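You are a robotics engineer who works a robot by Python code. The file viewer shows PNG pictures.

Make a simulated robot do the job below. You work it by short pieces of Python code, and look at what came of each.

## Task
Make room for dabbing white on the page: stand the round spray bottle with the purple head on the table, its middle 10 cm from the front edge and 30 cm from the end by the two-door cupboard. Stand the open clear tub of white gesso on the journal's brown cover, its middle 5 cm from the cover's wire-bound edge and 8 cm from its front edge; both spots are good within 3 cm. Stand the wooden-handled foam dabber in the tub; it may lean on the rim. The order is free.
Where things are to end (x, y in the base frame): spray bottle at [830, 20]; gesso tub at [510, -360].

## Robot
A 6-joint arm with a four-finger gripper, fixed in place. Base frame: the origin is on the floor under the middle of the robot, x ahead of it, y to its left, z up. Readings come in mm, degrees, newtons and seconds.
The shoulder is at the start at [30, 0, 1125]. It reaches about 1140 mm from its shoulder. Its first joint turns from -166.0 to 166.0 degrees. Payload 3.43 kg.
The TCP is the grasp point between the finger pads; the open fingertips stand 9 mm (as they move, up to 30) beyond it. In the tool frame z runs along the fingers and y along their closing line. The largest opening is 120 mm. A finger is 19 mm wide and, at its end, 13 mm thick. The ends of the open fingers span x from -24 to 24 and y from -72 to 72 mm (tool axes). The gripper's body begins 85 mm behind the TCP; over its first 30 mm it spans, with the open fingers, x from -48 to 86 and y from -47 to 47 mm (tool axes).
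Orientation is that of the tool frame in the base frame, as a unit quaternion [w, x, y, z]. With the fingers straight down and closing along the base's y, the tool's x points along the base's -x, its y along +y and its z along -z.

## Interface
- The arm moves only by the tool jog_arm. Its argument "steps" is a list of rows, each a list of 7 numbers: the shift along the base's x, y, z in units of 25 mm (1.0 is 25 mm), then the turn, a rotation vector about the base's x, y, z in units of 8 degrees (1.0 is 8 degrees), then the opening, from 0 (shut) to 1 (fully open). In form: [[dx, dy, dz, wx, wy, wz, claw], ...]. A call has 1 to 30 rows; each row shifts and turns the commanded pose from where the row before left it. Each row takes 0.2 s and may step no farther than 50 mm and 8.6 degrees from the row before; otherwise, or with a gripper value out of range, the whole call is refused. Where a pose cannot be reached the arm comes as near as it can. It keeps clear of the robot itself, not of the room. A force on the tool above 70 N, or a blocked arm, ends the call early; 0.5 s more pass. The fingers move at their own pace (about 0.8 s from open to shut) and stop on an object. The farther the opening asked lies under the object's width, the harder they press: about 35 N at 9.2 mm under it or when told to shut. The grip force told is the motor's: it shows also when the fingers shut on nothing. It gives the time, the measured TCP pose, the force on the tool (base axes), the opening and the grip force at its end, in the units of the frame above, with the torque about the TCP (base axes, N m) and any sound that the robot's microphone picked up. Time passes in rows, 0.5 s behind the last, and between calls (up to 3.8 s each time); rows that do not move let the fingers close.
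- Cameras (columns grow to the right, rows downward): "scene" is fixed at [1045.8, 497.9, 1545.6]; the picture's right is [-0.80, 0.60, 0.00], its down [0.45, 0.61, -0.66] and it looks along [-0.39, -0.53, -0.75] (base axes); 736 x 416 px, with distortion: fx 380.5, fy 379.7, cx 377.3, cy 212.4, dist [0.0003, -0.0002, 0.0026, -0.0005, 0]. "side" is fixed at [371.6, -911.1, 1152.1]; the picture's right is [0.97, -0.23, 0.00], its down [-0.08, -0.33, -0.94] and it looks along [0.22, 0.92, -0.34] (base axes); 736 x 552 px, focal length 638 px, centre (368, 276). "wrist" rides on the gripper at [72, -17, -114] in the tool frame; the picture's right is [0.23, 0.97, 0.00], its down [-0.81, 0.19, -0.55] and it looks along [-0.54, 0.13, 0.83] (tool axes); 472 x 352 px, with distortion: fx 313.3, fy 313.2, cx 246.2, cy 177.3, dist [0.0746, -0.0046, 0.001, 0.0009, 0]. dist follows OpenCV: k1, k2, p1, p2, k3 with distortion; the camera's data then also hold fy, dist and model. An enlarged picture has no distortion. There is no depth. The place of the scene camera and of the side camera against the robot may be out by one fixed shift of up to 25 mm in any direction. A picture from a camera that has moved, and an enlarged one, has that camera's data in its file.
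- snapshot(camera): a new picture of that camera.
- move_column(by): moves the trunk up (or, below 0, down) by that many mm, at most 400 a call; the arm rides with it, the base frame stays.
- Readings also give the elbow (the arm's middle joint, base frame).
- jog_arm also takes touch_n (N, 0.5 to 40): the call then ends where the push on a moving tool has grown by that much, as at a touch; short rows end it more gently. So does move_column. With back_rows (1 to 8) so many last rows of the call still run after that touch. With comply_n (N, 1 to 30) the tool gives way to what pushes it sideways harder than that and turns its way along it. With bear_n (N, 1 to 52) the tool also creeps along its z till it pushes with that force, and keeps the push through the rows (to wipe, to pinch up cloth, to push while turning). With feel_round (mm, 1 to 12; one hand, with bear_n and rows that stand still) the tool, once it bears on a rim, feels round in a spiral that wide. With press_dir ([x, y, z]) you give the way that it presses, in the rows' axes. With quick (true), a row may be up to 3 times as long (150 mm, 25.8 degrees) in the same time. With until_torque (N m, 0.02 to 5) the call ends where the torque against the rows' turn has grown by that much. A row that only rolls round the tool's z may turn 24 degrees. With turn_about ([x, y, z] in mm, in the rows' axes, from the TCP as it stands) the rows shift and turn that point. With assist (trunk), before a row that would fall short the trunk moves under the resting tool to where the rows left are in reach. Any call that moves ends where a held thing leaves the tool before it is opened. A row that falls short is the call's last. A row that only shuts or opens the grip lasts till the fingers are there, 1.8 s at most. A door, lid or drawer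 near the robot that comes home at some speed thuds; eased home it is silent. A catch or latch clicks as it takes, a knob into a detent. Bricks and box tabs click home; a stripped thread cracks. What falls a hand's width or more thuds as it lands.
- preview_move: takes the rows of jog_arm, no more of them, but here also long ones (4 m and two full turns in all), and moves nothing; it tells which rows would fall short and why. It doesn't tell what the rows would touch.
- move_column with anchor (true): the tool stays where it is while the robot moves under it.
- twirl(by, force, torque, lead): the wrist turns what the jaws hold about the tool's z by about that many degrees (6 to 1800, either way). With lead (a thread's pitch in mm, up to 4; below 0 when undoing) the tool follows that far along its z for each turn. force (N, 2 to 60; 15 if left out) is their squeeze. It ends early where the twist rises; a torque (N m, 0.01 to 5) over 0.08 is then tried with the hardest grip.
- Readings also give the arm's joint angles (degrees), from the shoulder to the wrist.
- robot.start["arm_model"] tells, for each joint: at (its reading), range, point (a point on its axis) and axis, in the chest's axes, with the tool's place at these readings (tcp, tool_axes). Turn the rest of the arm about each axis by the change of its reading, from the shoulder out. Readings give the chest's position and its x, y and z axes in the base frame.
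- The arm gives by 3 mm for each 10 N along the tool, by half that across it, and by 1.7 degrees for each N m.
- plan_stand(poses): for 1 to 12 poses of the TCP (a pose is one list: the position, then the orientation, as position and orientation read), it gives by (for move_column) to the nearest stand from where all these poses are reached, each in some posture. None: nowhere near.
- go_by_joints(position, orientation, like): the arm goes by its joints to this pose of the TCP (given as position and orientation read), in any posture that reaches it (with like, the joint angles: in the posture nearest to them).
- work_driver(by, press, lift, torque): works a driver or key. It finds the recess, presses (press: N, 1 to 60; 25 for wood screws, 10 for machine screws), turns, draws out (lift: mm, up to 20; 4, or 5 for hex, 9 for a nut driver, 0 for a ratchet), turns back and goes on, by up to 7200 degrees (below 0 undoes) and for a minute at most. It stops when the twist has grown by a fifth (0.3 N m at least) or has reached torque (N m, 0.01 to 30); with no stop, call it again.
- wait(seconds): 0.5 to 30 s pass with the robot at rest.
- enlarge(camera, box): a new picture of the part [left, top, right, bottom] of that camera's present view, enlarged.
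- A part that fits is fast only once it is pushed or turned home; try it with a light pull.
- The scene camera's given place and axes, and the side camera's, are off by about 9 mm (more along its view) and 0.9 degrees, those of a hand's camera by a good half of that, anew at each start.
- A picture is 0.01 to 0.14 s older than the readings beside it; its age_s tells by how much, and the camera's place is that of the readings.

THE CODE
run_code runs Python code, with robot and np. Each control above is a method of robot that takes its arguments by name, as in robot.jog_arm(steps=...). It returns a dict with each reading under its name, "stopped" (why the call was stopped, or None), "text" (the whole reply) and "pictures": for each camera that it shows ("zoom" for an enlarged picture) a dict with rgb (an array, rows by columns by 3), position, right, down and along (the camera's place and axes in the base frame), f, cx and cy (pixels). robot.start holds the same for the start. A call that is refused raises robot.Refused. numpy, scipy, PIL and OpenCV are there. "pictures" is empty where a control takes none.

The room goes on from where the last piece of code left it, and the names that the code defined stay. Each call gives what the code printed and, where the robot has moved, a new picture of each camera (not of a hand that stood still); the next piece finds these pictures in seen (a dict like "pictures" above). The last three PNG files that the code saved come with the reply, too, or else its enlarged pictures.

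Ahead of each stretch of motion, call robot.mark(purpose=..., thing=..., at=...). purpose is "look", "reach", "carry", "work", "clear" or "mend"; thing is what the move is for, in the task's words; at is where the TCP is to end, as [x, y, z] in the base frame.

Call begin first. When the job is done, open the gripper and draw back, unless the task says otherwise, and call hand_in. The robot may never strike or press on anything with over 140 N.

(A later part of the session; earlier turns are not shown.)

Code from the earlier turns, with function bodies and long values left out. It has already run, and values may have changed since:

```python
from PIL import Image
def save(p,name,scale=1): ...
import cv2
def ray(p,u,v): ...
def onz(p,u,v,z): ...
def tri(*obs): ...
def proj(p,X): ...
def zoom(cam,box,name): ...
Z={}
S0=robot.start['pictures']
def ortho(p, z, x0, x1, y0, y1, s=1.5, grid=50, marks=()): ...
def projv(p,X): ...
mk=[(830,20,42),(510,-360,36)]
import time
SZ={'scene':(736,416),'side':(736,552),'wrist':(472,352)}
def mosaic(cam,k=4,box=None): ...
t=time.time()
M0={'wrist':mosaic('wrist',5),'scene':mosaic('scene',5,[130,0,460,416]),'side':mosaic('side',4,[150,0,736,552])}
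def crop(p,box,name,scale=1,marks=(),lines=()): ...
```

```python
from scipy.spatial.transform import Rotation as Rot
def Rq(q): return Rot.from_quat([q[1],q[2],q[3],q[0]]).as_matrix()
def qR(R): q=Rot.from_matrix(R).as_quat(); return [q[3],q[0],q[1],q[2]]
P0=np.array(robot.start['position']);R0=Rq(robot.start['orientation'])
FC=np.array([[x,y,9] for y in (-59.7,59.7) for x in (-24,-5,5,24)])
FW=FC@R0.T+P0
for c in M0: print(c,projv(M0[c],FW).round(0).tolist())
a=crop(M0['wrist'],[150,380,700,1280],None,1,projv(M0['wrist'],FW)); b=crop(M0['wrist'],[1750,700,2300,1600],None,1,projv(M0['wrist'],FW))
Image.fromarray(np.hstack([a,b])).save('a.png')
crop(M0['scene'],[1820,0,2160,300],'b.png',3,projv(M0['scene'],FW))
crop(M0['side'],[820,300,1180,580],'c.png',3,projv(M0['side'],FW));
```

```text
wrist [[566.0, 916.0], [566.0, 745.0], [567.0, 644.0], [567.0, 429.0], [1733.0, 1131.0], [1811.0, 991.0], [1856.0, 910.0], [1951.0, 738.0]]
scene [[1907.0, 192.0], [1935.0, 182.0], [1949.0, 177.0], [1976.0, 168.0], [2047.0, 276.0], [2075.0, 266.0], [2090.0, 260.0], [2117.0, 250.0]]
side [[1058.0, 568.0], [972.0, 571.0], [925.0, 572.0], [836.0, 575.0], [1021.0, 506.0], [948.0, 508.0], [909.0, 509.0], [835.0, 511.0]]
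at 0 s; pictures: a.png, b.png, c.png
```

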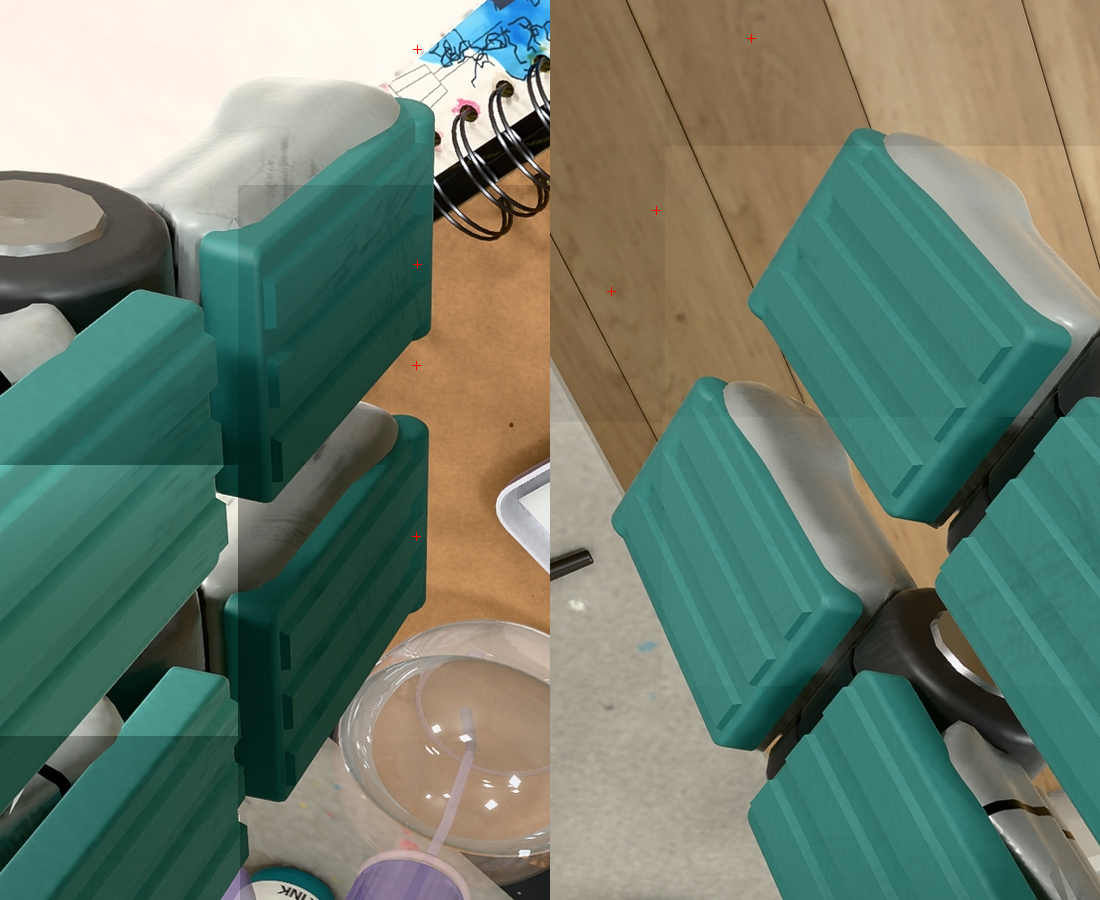

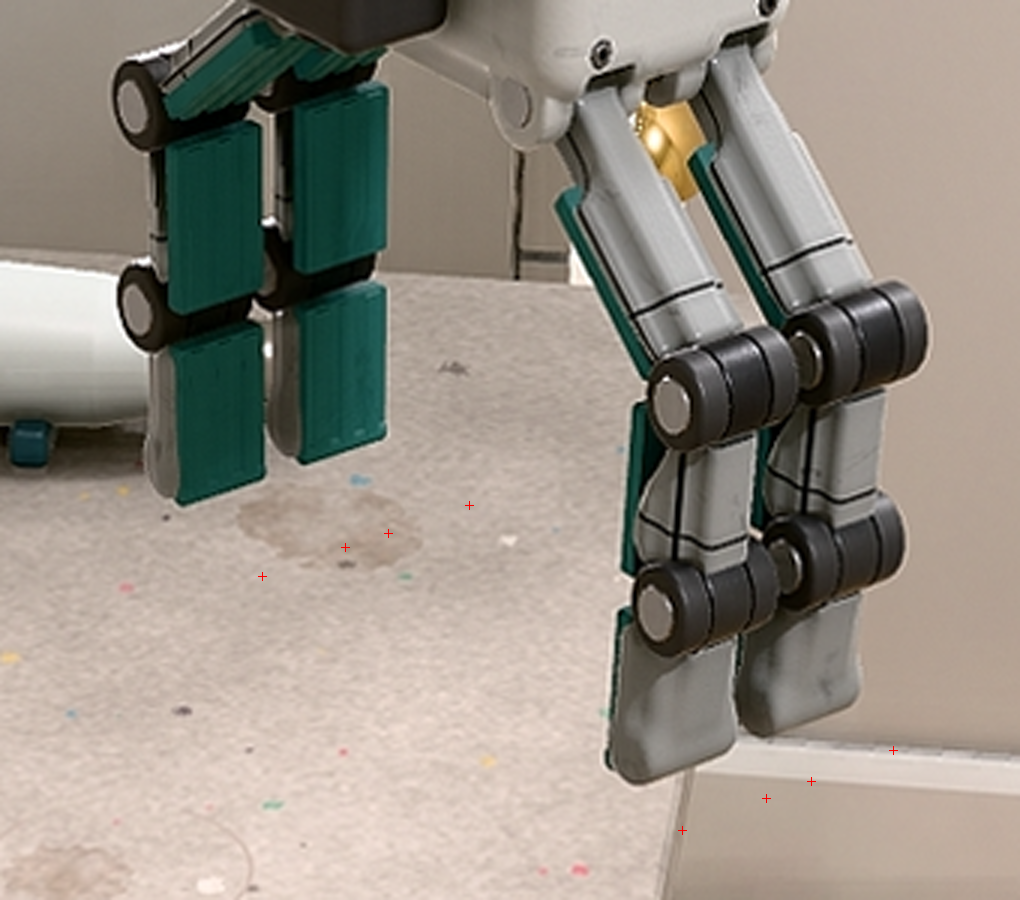

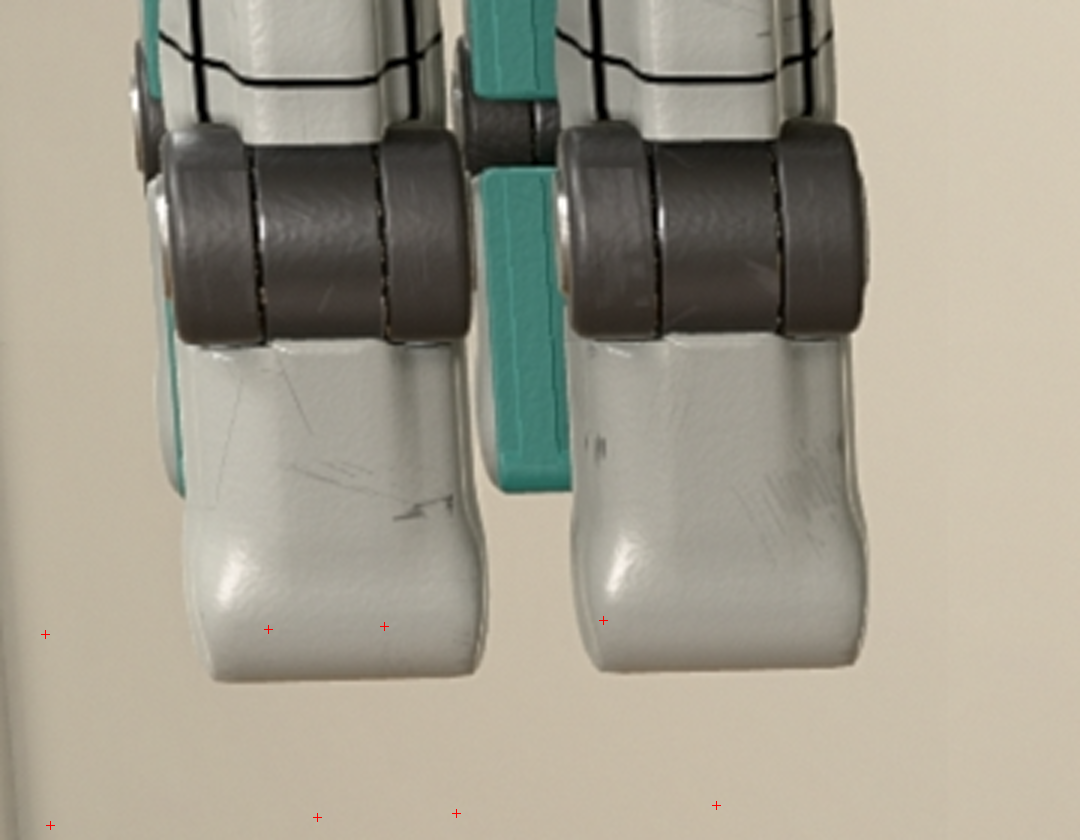

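```python
from scipy.optimize import least_squares
def o2px(c,uv,z=775,x1=1000,y1=200,s=1.6):
    return projv(M0[c],[x1-uv[1]/s,y1-uv[0]/s,z])[0]
T={'blue1':((257,173),(282,172),(262,175)),'blue2':((263,219),(288,216),None),'dark':((382,483),(408,473),(386,476)),'blue3':((217,405),(246,400),(224,402)),
'white1':((277,430),(304,423),None),'white2':((338,477),(364,469),None),'dsm':((342,353),(368,346),None),'blue4':((450,414),(473,404),None),
'y1':((560,769),(588,755),(561,756)),'y2':((702,868),(732,851),(703,852)),'red':((495,530),(518,519),(497,521)),'cream':((876,122),(897,103),(875,111)),'pink':(None,(1046,306),(1018,311))}
G={'g0':((547,623),(583,620),(533,611)),'g30':((891,289),None,(875,275)),'g15':((720,456),(754,453),(704,444))}
F={'rose':((828,524),(876,534),(793,509)),'black':((871,621),(921,628),(835,605)),'umber':((911,581),(959,589),(876,565)),'sky':((728,779),None,(674,766)),'dab':((389,559),(607,740),(95,555))}
cams=('wrist','scene','side')
OBS=[];X0={}
for D in (T,G,F):
    for k,v in D.items():
        ob=[(c,o2px(c,uv)) for c,uv in zip(cams,v) if uv is not None]
        OBS+=[(k,c,px) for c,px in ob]
        X0[k]=tri(*[(M0[c],*px) for c,px in ob])[0]
FO=[('wrist',i,np.array(p,float)) for i,p in zip(range(8),[(576,987),(578,802),(581,715),(584,488),(1810,1221),(1899,1078),(1947,1005),(2053,829)])]
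c3=lambda p,o:(np.array(p,float)+.5)/3-.5+o
FO+=[('scene',i,c3(p,(1820,0))) for i,p in zip(range(5),[(182,506),(266,477),(304,465),(386,436),(603,763)])]
FO+=[('side',i,c3(p,(820,300))) for i,p in zip((0,1,2,3,5,7),[(858,658),(598,665),(478,669),(212,676),(498,493),(183,498)])]
def adj(p,d):
    q=dict(p); R=Rot.from_rotvec(np.radians(d[3:6])).as_matrix()
    q['position']=np.array(p['position'])+d[:3]
    for a in ('right','down','along'): q[a]=R@np.array(p[a])
    return q
keys=list(X0)
def unpack(x):
    return {c:x[6*i:6*i+6] for i,c in enumerate(cams)},x[18:24],{k:x[24+3*i:27+3*i] for i,k in enumerate(keys)}
def res(x,grid=True):
    D,g,X=unpack(x); C={c:adj(M0[c],D[c]) for c in cams}; r=[]
    for k,c,px in OBS: r+=list((projv(C[c],X[k])[0]-px)/2)
    fw=np.array([[xx,y,g[3]] for y in (-g[2],g[2]) for xx in (-g[0],-g[1],g[1],g[0])])@R0.T+P0
    for c,i,px in FO: r+=list((projv(C[c],fw[i])[0]-px)/(4 if c=='wrist' else 2))
    r+=list((g[:4]-[24,5,59.7,9])/[.7,.7,.5,.7])
    for k in T: r.append((X[k][2]-g[4])/.3)
    for k in G: r.append((X[k][2]-g[5])/.3)
    if grid: r.append((np.linalg.norm(X['g0']-X['g30'])-300)/.7)
    for c in cams: r+=list(D[c][:3]/(4 if c=='wrist' else 15))+list(D[c][3:]/(.4 if c=='wrist' else .7))
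    return np.array(r)
x0=np.concatenate([np.zeros(18),[24,5,59.7,9,775,780]]+[X0[k] for k in keys])
for grid in (True,False):
    s=least_squares(res,x0,args=(grid,)); D,g,X=unpack(s.x)
    sd_=np.sqrt(np.diag(np.linalg.inv(s.jac.T@s.jac)))
    print(grid,s.cost*2,len(s.fun)-len(x0),{c:D[c].round(2).tolist() for c in D},g.round(1),sd_[18:30].round(1),np.linalg.norm(X['g0']-X['g30']))
    print({k:v.round(1).tolist() for k,v in X.items()})
```

```text
True 31.122531300154932 100 {'wrist': [-0.38, -3.84, -9.14, -0.77, 0.17, 0.34], 'scene': [-4.22, 7.88, 0.73, 0.46, -0.21, -0.3], 'side': [-13.25, -15.7, -6.21, -0.22, -0.08, -0.07]} [ 23.8   4.4  60.4   8.7 760.6 766.3] [0.2 0.2 0.3 0.7 1.4 1.3 2.2 2.5 1.4 2.1 2.4 1.4] 299.7323852291714
{'blue1': [886.6, 32.3, 760.7], 'blue2': [858.6, 28.7, 760.7], 'dark': [695.8, -45.7, 760.6], 'blue3': [742.4, 56.4, 760.6], 'white1': [727.6, 19.6, 760.6], 'white2': [698.7, -18.2, 760.7], 'dsm': [776.2, -20.7, 760.7], 'blue4': [739.5, -87.5, 760.6], 'y1': [518.0, -157.3, 760.7], 'y2': [457.0, -246.9, 760.7], 'red': [667.2, -115.8, 760.6], 'cream': [928.8, -354.3, 760.6], 'pink': [801.1, -445.5, 760.7], 'g0': [606.0, -150.5, 766.3], 'g30': [817.2, -363.3, 766.3], 'g15': [710.8, -257.2, 766.4], 'rose': [664.0, -324.3, 773.8], 'black': [604.9, -350.9, 774.3], 'umber': [629.7, -375.3, 774.0], 'sky': [503.8, -264.5, 780.8], 'dab': [582.4, -98.2, 845.1]}
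False 29.31951392630263 99 {'wrist': [0.09, -3.73, -9.73, -0.77, 0.19, 0.35], 'scene': [-10.24, 1.06, -4.57, 0.42, -0.17, -0.28], 'side': [-12.71, -9.68, -7.09, -0.2, -0.07, -0.05]} [ 23.6   4.4  60.1   8.7 763.7 769.3] [0.2 0.2 0.4 0.7 2.6 2.6 4.2 3.2 2.6 4.  3.1 2.6] 296.7066364310963
{'blue1': [881.8, 29.6, 763.7], 'blue2': [854.1, 26.1, 763.7], 'dark': [692.8, -47.7, 763.6], 'blue3': [738.9, 53.4, 763.7], 'white1': [724.3, 17.0, 763.7], 'white2': [695.7, -20.5, 763.7], 'dsm': [772.5, -22.9, 763.7], 'blue4': [736.1, -89.1, 763.6], 'y1': [516.7, -158.4, 763.7], 'y2': [456.2, -247.2, 763.7], 'red': [664.5, -117.2, 763.6], 'cream': [923.5, -353.5, 763.6], 'pink': [797.1, -443.9, 763.7], 'g0': [603.9, -151.8, 769.3], 'g30': [812.9, -362.4, 769.3], 'g15': [707.7, -257.4, 769.4], 'rose': [661.3, -323.9, 776.7], 'black': [602.8, -350.3, 777.2], 'umber': [627.3, -374.5, 776.9], 'sky': [502.6, -264.6, 783.6], 'dab': [580.5, -99.7, 847.3]}
at 0 s; pictures: none, as the robot has not moved
```

```python
s=least_squares(res,x0,args=(True,)); D,g,X=unpack(s.x); xs0=s.x.copy()
C={c:adj(M0[c],D[c]) for c in cams}
def around(p,Xw,half,name,size=800,**k):
    uv=projv(p,Xw)[0]; d=(np.array(Xw)-p['position'])@p['along']; h=int(half*p['f']/d)
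    H,W=p['rgb'].shape[:2]
    box=[max(0,int(uv[0])-h),max(0,int(uv[1])-h),min(W,int(uv[0])+h),min(H,int(uv[1])+h)]
    sc=max(1,round(size/(2*h)*2)/2)
    crop(p,box,name,sc,**k); print(name,box,sc)
    return lambda u,v:(p,(u+.5)/sc-.5+box[0],(v+.5)/sc-.5+box[1])
fb={c:around(C[c],[715,-420,850],115,n+'.png',900) for c,n in zip(cams,'abc')}
```

```text
a.png [160, 879, 912, 1631] 1
b.png [1199, 434, 1583, 818] 2.5
c.png [1920, 972, 2832, 1884] 1
at 0 s; pictures: a.png, b.png, c.png
```

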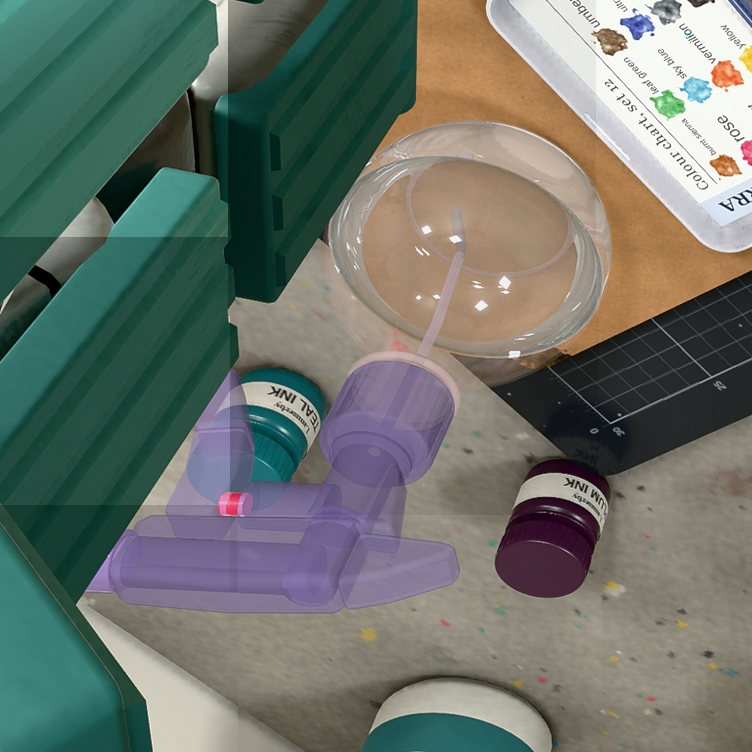

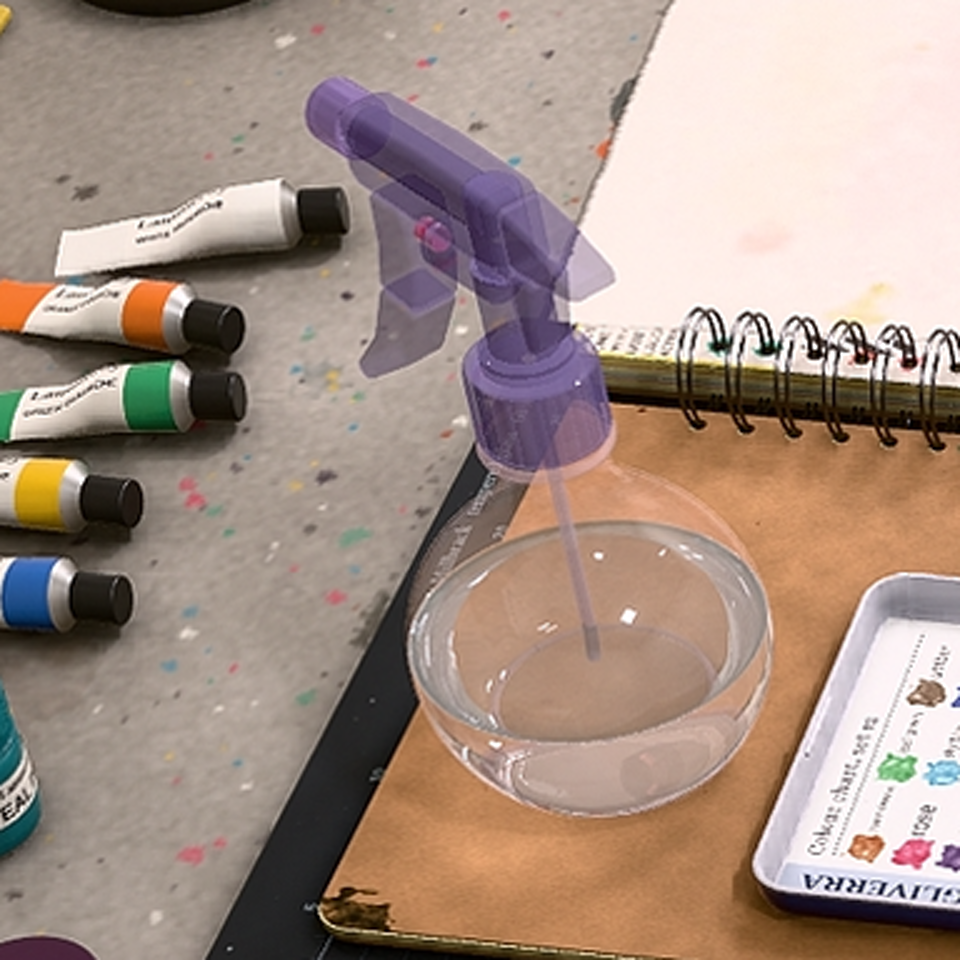

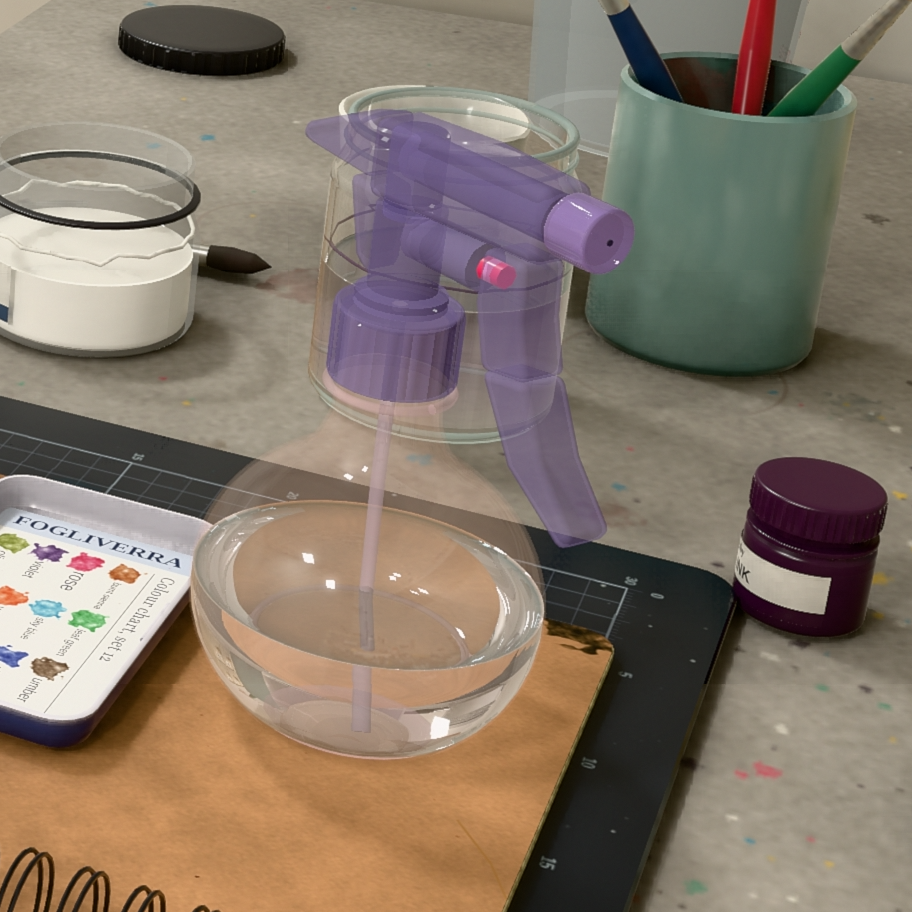

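```python
w_,c_,d_=fb['wrist'],fb['scene'],fb['side']
print('pink',tri(w_(233,503),c_(432,234),d_(496,271)))
print('ring',tri(w_(403,392),c_(546,437),d_(390,388)))
print('collar top',tri(w_(376,445),c_(530,362),d_(398,308)))
print('stem top',tri(w_(308,583),c_(494,192),d_(419,132)))
print('tail',tri(w_(457,563),c_(592,287),d_(320,126)))
print('nozzle',tri(c_(330,105),d_(609,243)))
print('trigger tip',tri(c_(388,360),d_(581,540)))
print('water',tri(w_(465,257),c_(589,630),d_(368,585)))
print('cover corner',tri(c_(325,918),d_(611,642)))
def width(a,b,Xw):
    (o,d1),(o,d2)=ray(*a),ray(*b); return 2*np.linalg.norm(np.array(Xw)-o)*np.sin(np.arccos(d1@d2)/2)
print('body',width(d_(191,580),d_(546,605),[705,-410,810]),width(c_(406,650),c_(773,635),[705,-410,810]))
print('collar',width(d_(329,335),d_(462,350),[705,-410,870]),width(c_(468,405),c_(608,390),[705,-410,870]))
ft={c:around(C[c],[745,-130,790],60,n+'.png',800) for c,n in zip(cams,'abc')}
```

```text
pink (array([ 707.2, -436.2,  907.6]), [0.5, 0.4, 0.6])
ring (array([ 702. , -407.1,  864.8]), [0.3, 0.3, 0.3])
collar top (array([ 701.5, -406.8,  886.1]), [0.6, 0.1, 0.5])
stem top (array([ 701.3, -406.4,  932.3]), [0.9, 0.4, 1.2])
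tail (array([ 695.8, -372.2,  923.1]), [0.5, 0.7, 0.5])
nozzle (array([ 713. , -467.3,  927.5]), [0.0, 0.0])
trigger tip (array([ 713.3, -472.3,  854.7]), [0.7, 0.7])
water (array([ 701.9, -407.8,  807.7]), [0.4, 0.4, 0.8])
cover corner (array([ 789.3, -393.8,  770.5]), [0.9, 0.9])
body 87.88294093068103 87.97684935405753
collar 32.03415778164365 32.43808824580527
a.png [1239, 1166, 1563, 1490] 2.5
b.png [1503, 893, 1725, 1115] 3.5
c.png [1825, 1048, 2151, 1374] 2.5
at 0 s; pictures: a.png, b.png, c.png
```

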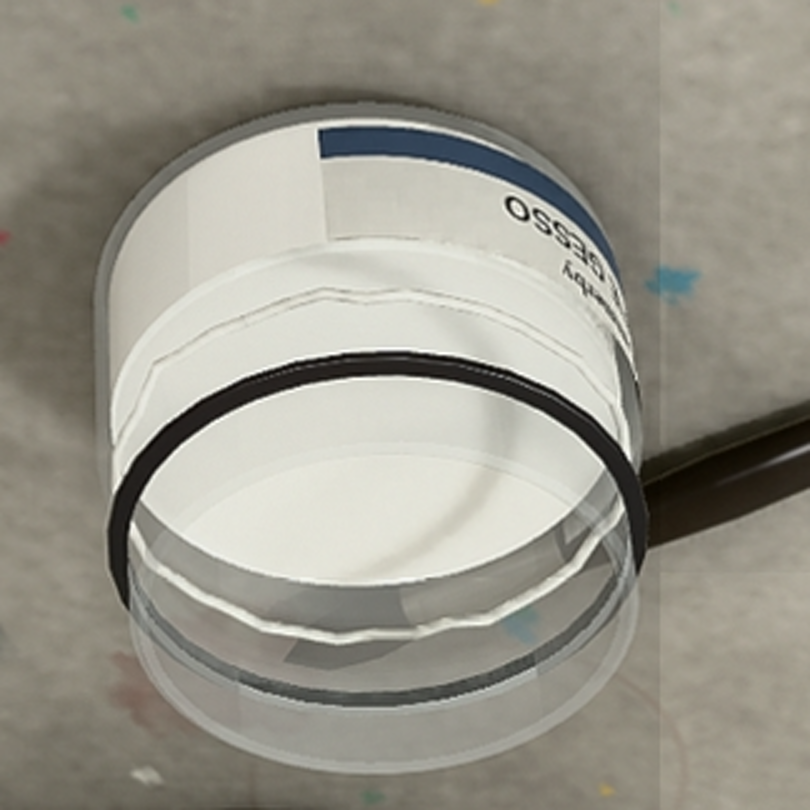

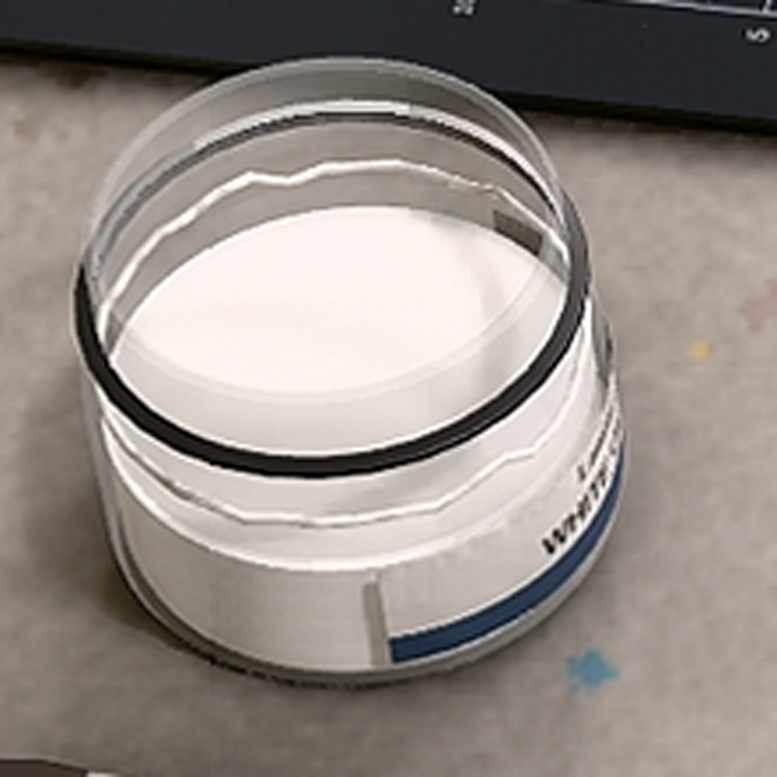

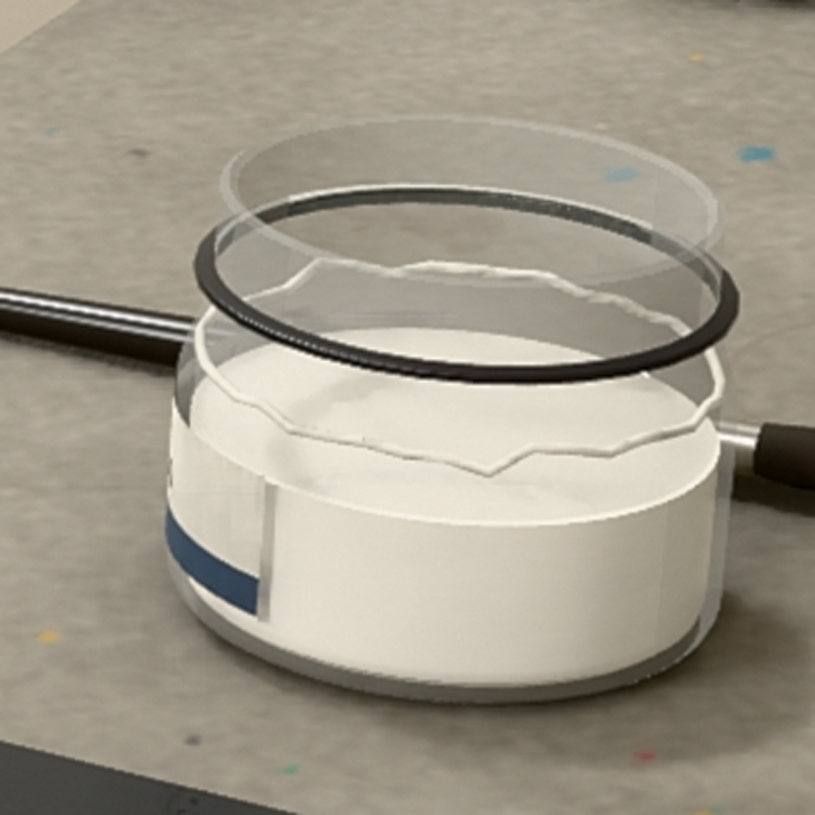

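```python
def circ(obs,x0,z=None):
    def r(x):
        zz=x[2] if z is None else z
        return [np.linalg.norm(onz(*o,zz)[:2]-x[:2])-x[3] for o in obs]
    s=least_squares(r,x0); return s.x.round(1),np.abs(s.fun).max().round(1)
w_,c_,d_=ft['wrist'],ft['scene'],ft['side']
print('black ring',circ([w_(380,363),w_(118,560),w_(640,540),w_(380,700),w_(200,420),c_(310,466),c_(85,310),c_(580,270),c_(360,117),d_(205,265),d_(732,305),d_(500,374),d_(430,193)],[745,-130,810,38]))
print('rim',circ([w_(380,774),w_(130,610),w_(638,600),c_(350,56),c_(87,240),c_(565,205),c_(300,406),d_(220,185),d_(724,222),d_(450,116),d_(500,290)],[745,-130,820,38]))
print('gesso',circ([w_(370,585),w_(110,420),w_(380,240),c_(390,207),c_(330,570),c_(102,420),d_(500,523),d_(718,440),d_(190,405),d_(430,327)],[745,-130,790,38]))
print('base',circ([w_(360,104),w_(140,192),w_(570,185),c_(350,682),c_(150,610),c_(590,575),d_(480,702),d_(230,652),d_(690,657)],[745,-130,762,38],762.5))
print('body',width(d_(166,480),d_(734,515),[745,-130,780]))
fd={c:around(C[c],[582,-98,803],60,n+'.png',800) for c,n in zip(cams,'abc')}
```

```text
black ring (array([ 749.5, -135. ,  811.8,   36.8]), np.float64(1.0))
rim (array([ 749.2, -135.3,  824.5,   35.8]), np.float64(0.5))
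gesso (array([ 749.3, -135.3,  789.9,   37.7]), np.float64(0.3))
base (array([ 749.2, -135.6,  766.1,   38.3]), np.float64(1.6))
body 81.72781542105439
a.png [1466, 838, 1852, 1224] 2.0
b.png [1786, 785, 2000, 999] 3.5
c.png [1371, 1019, 1701, 1349] 2.5
at 0 s; pictures: a.png, b.png, c.png
```

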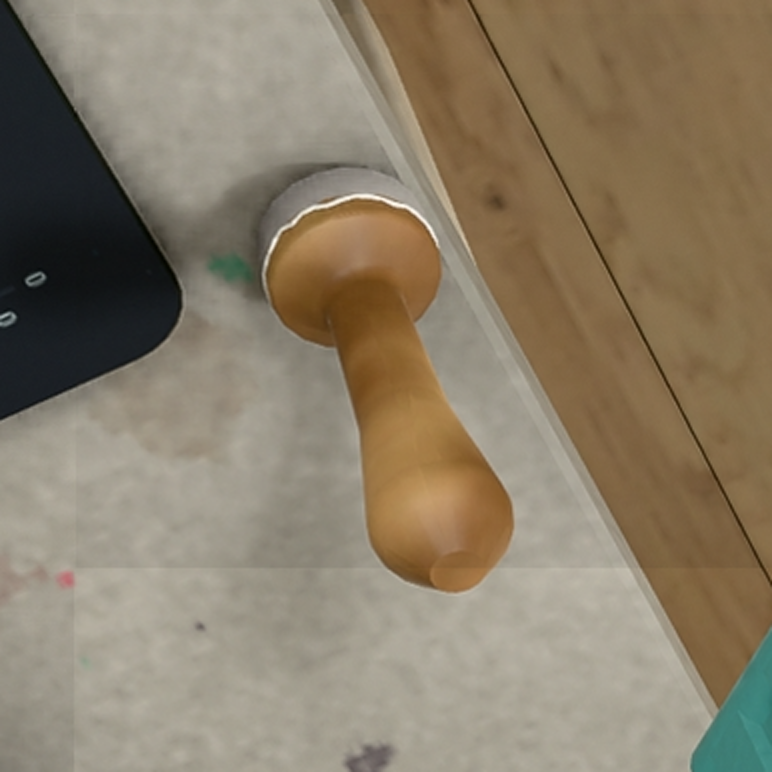

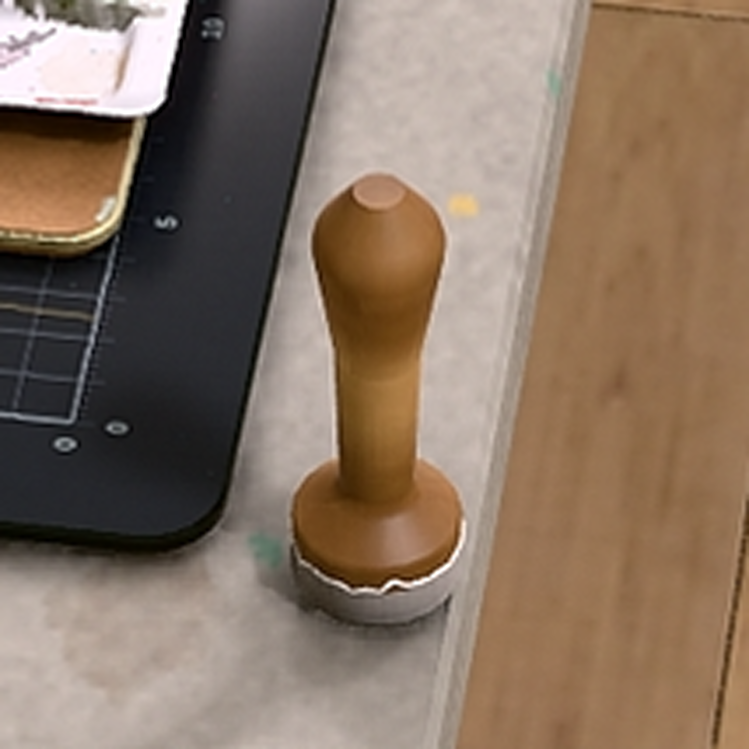

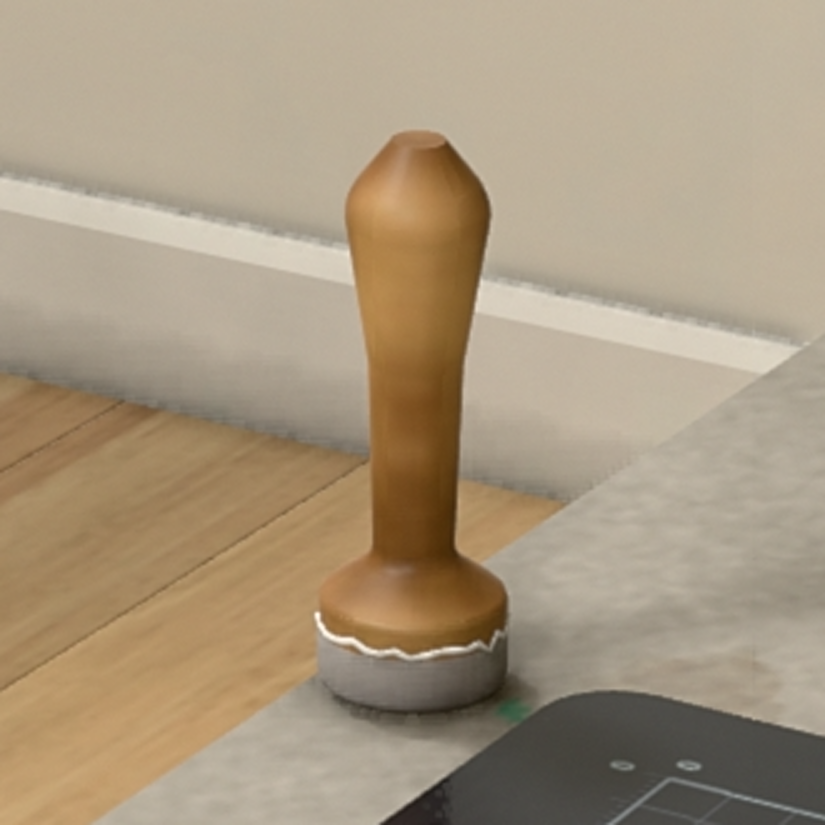

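```python
w_,c_,d_=fd['wrist'],fd['scene'],fd['side']
print('top',tri(w_(456,571),c_(379,192),d_(419,139)),'bulb',tri(w_(440,520),c_(379,243),d_(418,208)),'foot',tri(w_(351,270),c_(378,520),d_(414,610)))
print(width(d_(345,208),d_(491,208),[582,-98,833]),width(d_(371,450),d_(459,450),[582,-98,800]),width(d_(317,650),d_(508,650),[582,-98,770]))
fg={c:around(C[c],[510,-360,780],90,n+'.png',1000) for c,n in zip(cams,'abc')}
```

```text
top (array([582.6, -96.7, 844.6]), [0.2, 0.2, 0.3]) bulb (array([582.5, -96.6, 834. ]), [0.4, 0.3, 0.4]) foot (array([582.3, -97. , 771.8]), [0.1, 0.1, 0.2])
20.910127427662484 12.75848394314704 27.991426007066703
a.png [530, 275, 1178, 923] 1.5
b.png [1601, 507, 1877, 783] 3.5
c.png [1187, 1306, 1865, 1984] 1.5
at 0 s; pictures: a.png, b.png, c.png
```

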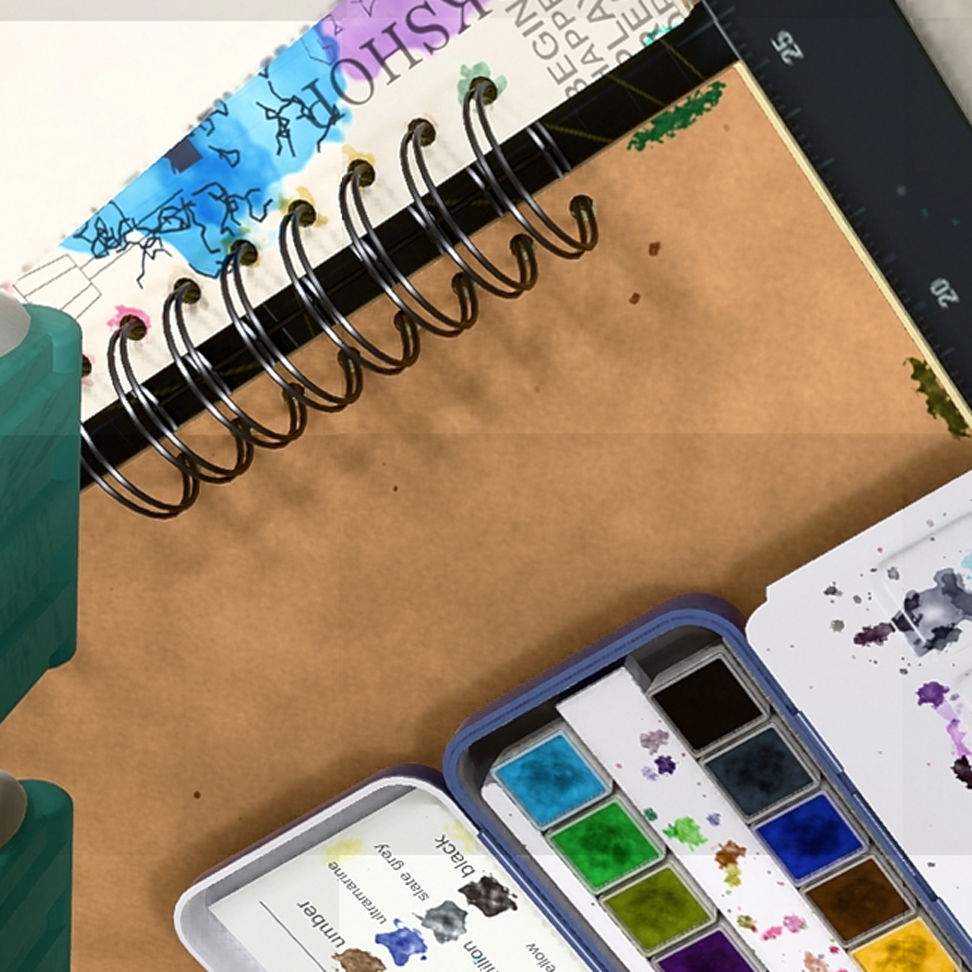

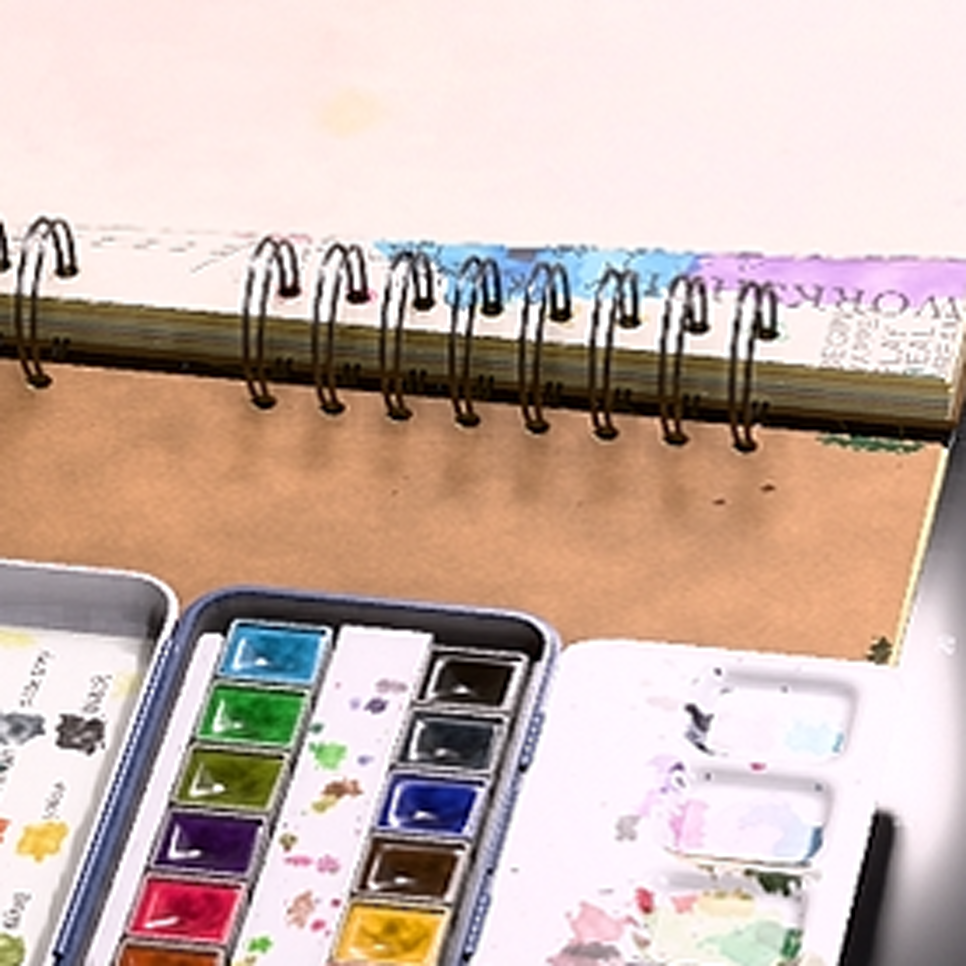

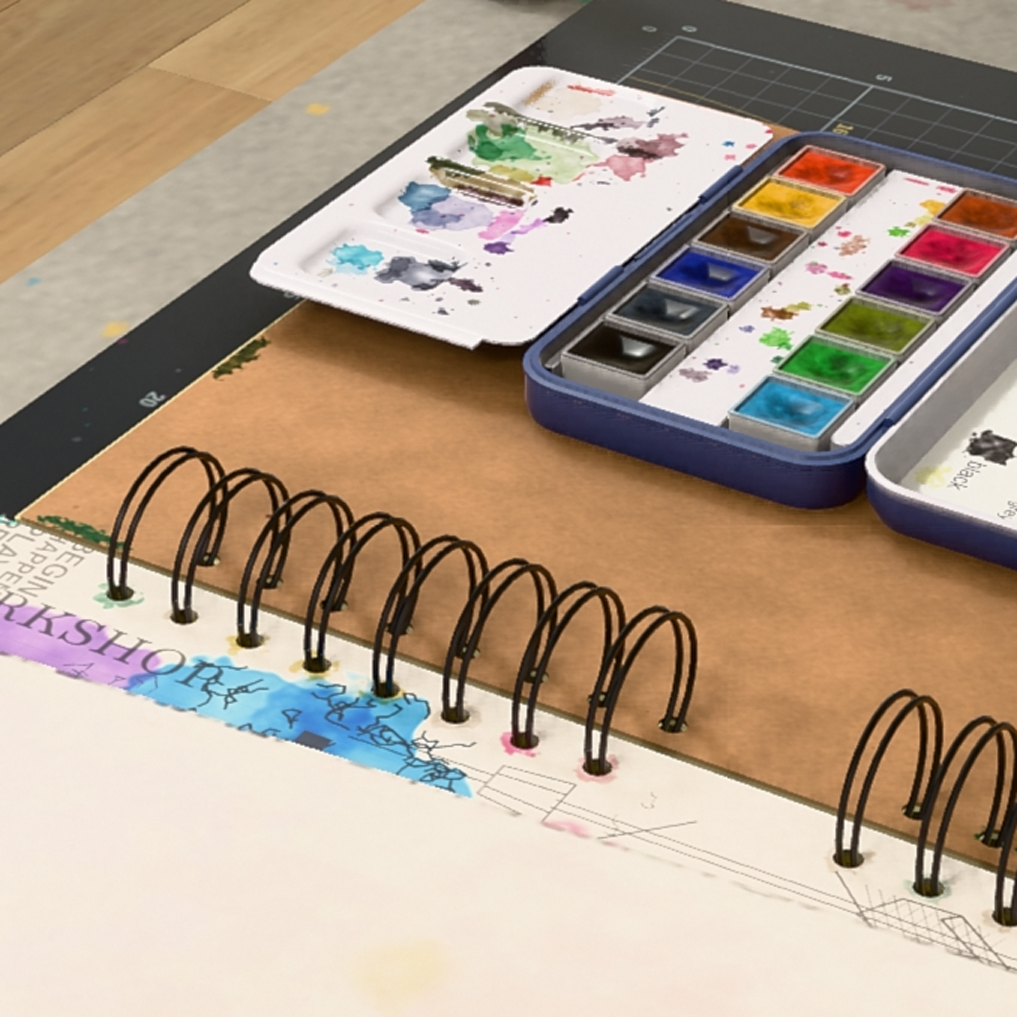

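```python
w_,c_,d_=fg['wrist'],fg['scene'],fg['side']
h1=tri(w_(582,206),c_(746,446),d_(207,561));h8=tri(c_(263,402),d_(673,725));print(h1,h8)
p1=tri(w_(482,91),c_(766,334),d_(120,594));p7=tri(w_(133,327),c_(358,297),d_(524,741));print(p1,p7)
h9=tri(c_(38,381),d_(915,811));print(h9)
cc=tri(w_(740,63),c_(950,445),d_(17,518));print('cover corner',cc)
U=(h9[0]-h1[0])[:2];U/=np.linalg.norm(U);V=np.array([-U[1],U[0]]);print(U,V)
O=cc[0][:2]
uv=lambda P:np.array([(np.array(P)[:2]-O)@U,(np.array(P)[:2]-O)@V,P[2]]).round(1)
print('holes',uv(h1[0]),uv(h8[0]),uv(h9[0]),uv(p1[0]),uv(p7[0]))
print('flap notch',uv(tri(w_(768,588),d_(476,347))[0]),tri(w_(768,588),d_(476,347)))
for z in (781,783,785):
    print(z,'tin rim',[uv(onz(*o,z)).tolist() for o in (w_(570,665),w_(490,708),c_(380,595),c_(280,586),d_(680,433),d_(600,405))])
print('tin bottom',[uv(onz(*o,771)).tolist() for o in (w_(570,652),d_(680,475))])
print('lid rim',[uv(onz(*o,783)).tolist() for o in (w_(280,828),c_(60,563),d_(960,517))])
print('goal',uv([510,-360,770]),O+80*U+50*V)
# coil 1 profile in its own plane
def onplane(o,u):
    a,d=ray(*o); t=(u-(a[:2]-O)@U)/(d[:2]@U); return uv(a+t*d)
u1=uv(h1[0])[0]
print([onplane(w_(*p),u1).tolist() for p in [(590,230),(575,250),(530,228),(490,165),(472,110)]])
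u8=uv(h8[0])[0]
print([onplane(d_(*p),u8).tolist() for p in [(680,700),(688,650),(665,610),(620,650),(597,730)]])
# table edges
for p in [(347,399),(381,220),(408,60),(40,350),(306,394)]: print(p,onz(adj(S0['scene'],D['scene']),*p,760.6).round())
Image.fromarray(ortho(C['wrist'],771,400,700,-500,-200,3,marks=[(510,-360,40.5)])).save('a.png')
Image.fromarray(ortho(C['scene'],760.6,400,1200,-600,350,1.1,marks=[(830,20,44)])).save('b.png')
```

```text
(array([ 457.2, -350.7,  771.1]), [0.2, 0.2, 0.2]) (array([ 523.3, -416.5,  771.3]), [0.2, 0.2])
(array([ 439.3, -368.6,  778.5]), [0.1, 0.3, 0.3]) (array([ 495.5, -425.1,  778.5]), [0.2, 0.2, 0.2])
(array([ 554.2, -447.6,  771.4]), [0.3, 0.3])
cover corner (array([ 426.3, -327.8,  770.8]), [0.1, 0.3, 0.3])
[ 0.70747136 -0.70674201] [0.70674201 0.70747136]
holes [ 38.    5.6 771.1] [131.3   5.8 771.3] [175.2   5.6 771.4] [ 38.  -19.7 778.5] [117.7 -19.9 778.5]
flap notch [ 48.8  79.9 781.5] (array([ 517.3, -305.8,  781.5]), [0.3, 0.3])
781 tin rim [[90.9, 73.3, 781.0], [110.2, 72.7, 781.0], [94.5, 72.2, 781.0], [113.1, 72.3, 781.0], [96.3, 73.6, 781.0], [79.0, 74.6, 781.0]]
783 tin rim [[90.0, 72.7, 783.0], [109.1, 72.1, 783.0], [93.8, 74.7, 783.0], [112.4, 74.8, 783.0], [97.8, 70.6, 783.0], [80.6, 71.6, 783.0]]
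785 tin rim [[89.1, 72.1, 785.0], [108.1, 71.5, 785.0], [93.2, 77.2, 785.0], [111.7, 77.3, 785.0], [99.3, 67.6, 785.0], [82.2, 68.6, 785.0]]
tin bottom [[93.9, 74.1, 771.0], [95.6, 75.5, 771.0]]
lid rim [[162.7, 71.7, 783.0], [153.7, 74.0, 783.0], [152.6, 71.5, 783.0]]
goal [ 82.   36.4 770. ] [ 518.23480961 -348.96579274]
[[38.0, 9.0, 775.1], [38.0, 8.4, 787.9], [38.0, -0.2, 799.8], [38.0, -11.4, 797.4], [38.0, -19.1, 788.6]]
[[131.3, 7.8, 775.1], [131.3, 10.2, 783.4], [131.3, 1.6, 795.9], [131.3, -13.6, 797.0], [131.3, -20.7, 786.3]]
(347, 399) [965. 310. 761.]
(381, 220) [646.  -3. 761.]
(408, 60) [  34. -621.  761.]
(40, 350) [1420. -150.  761.]
(306, 394) [1023.  256.  761.]
at 0 s; pictures: a.png, b.png
```

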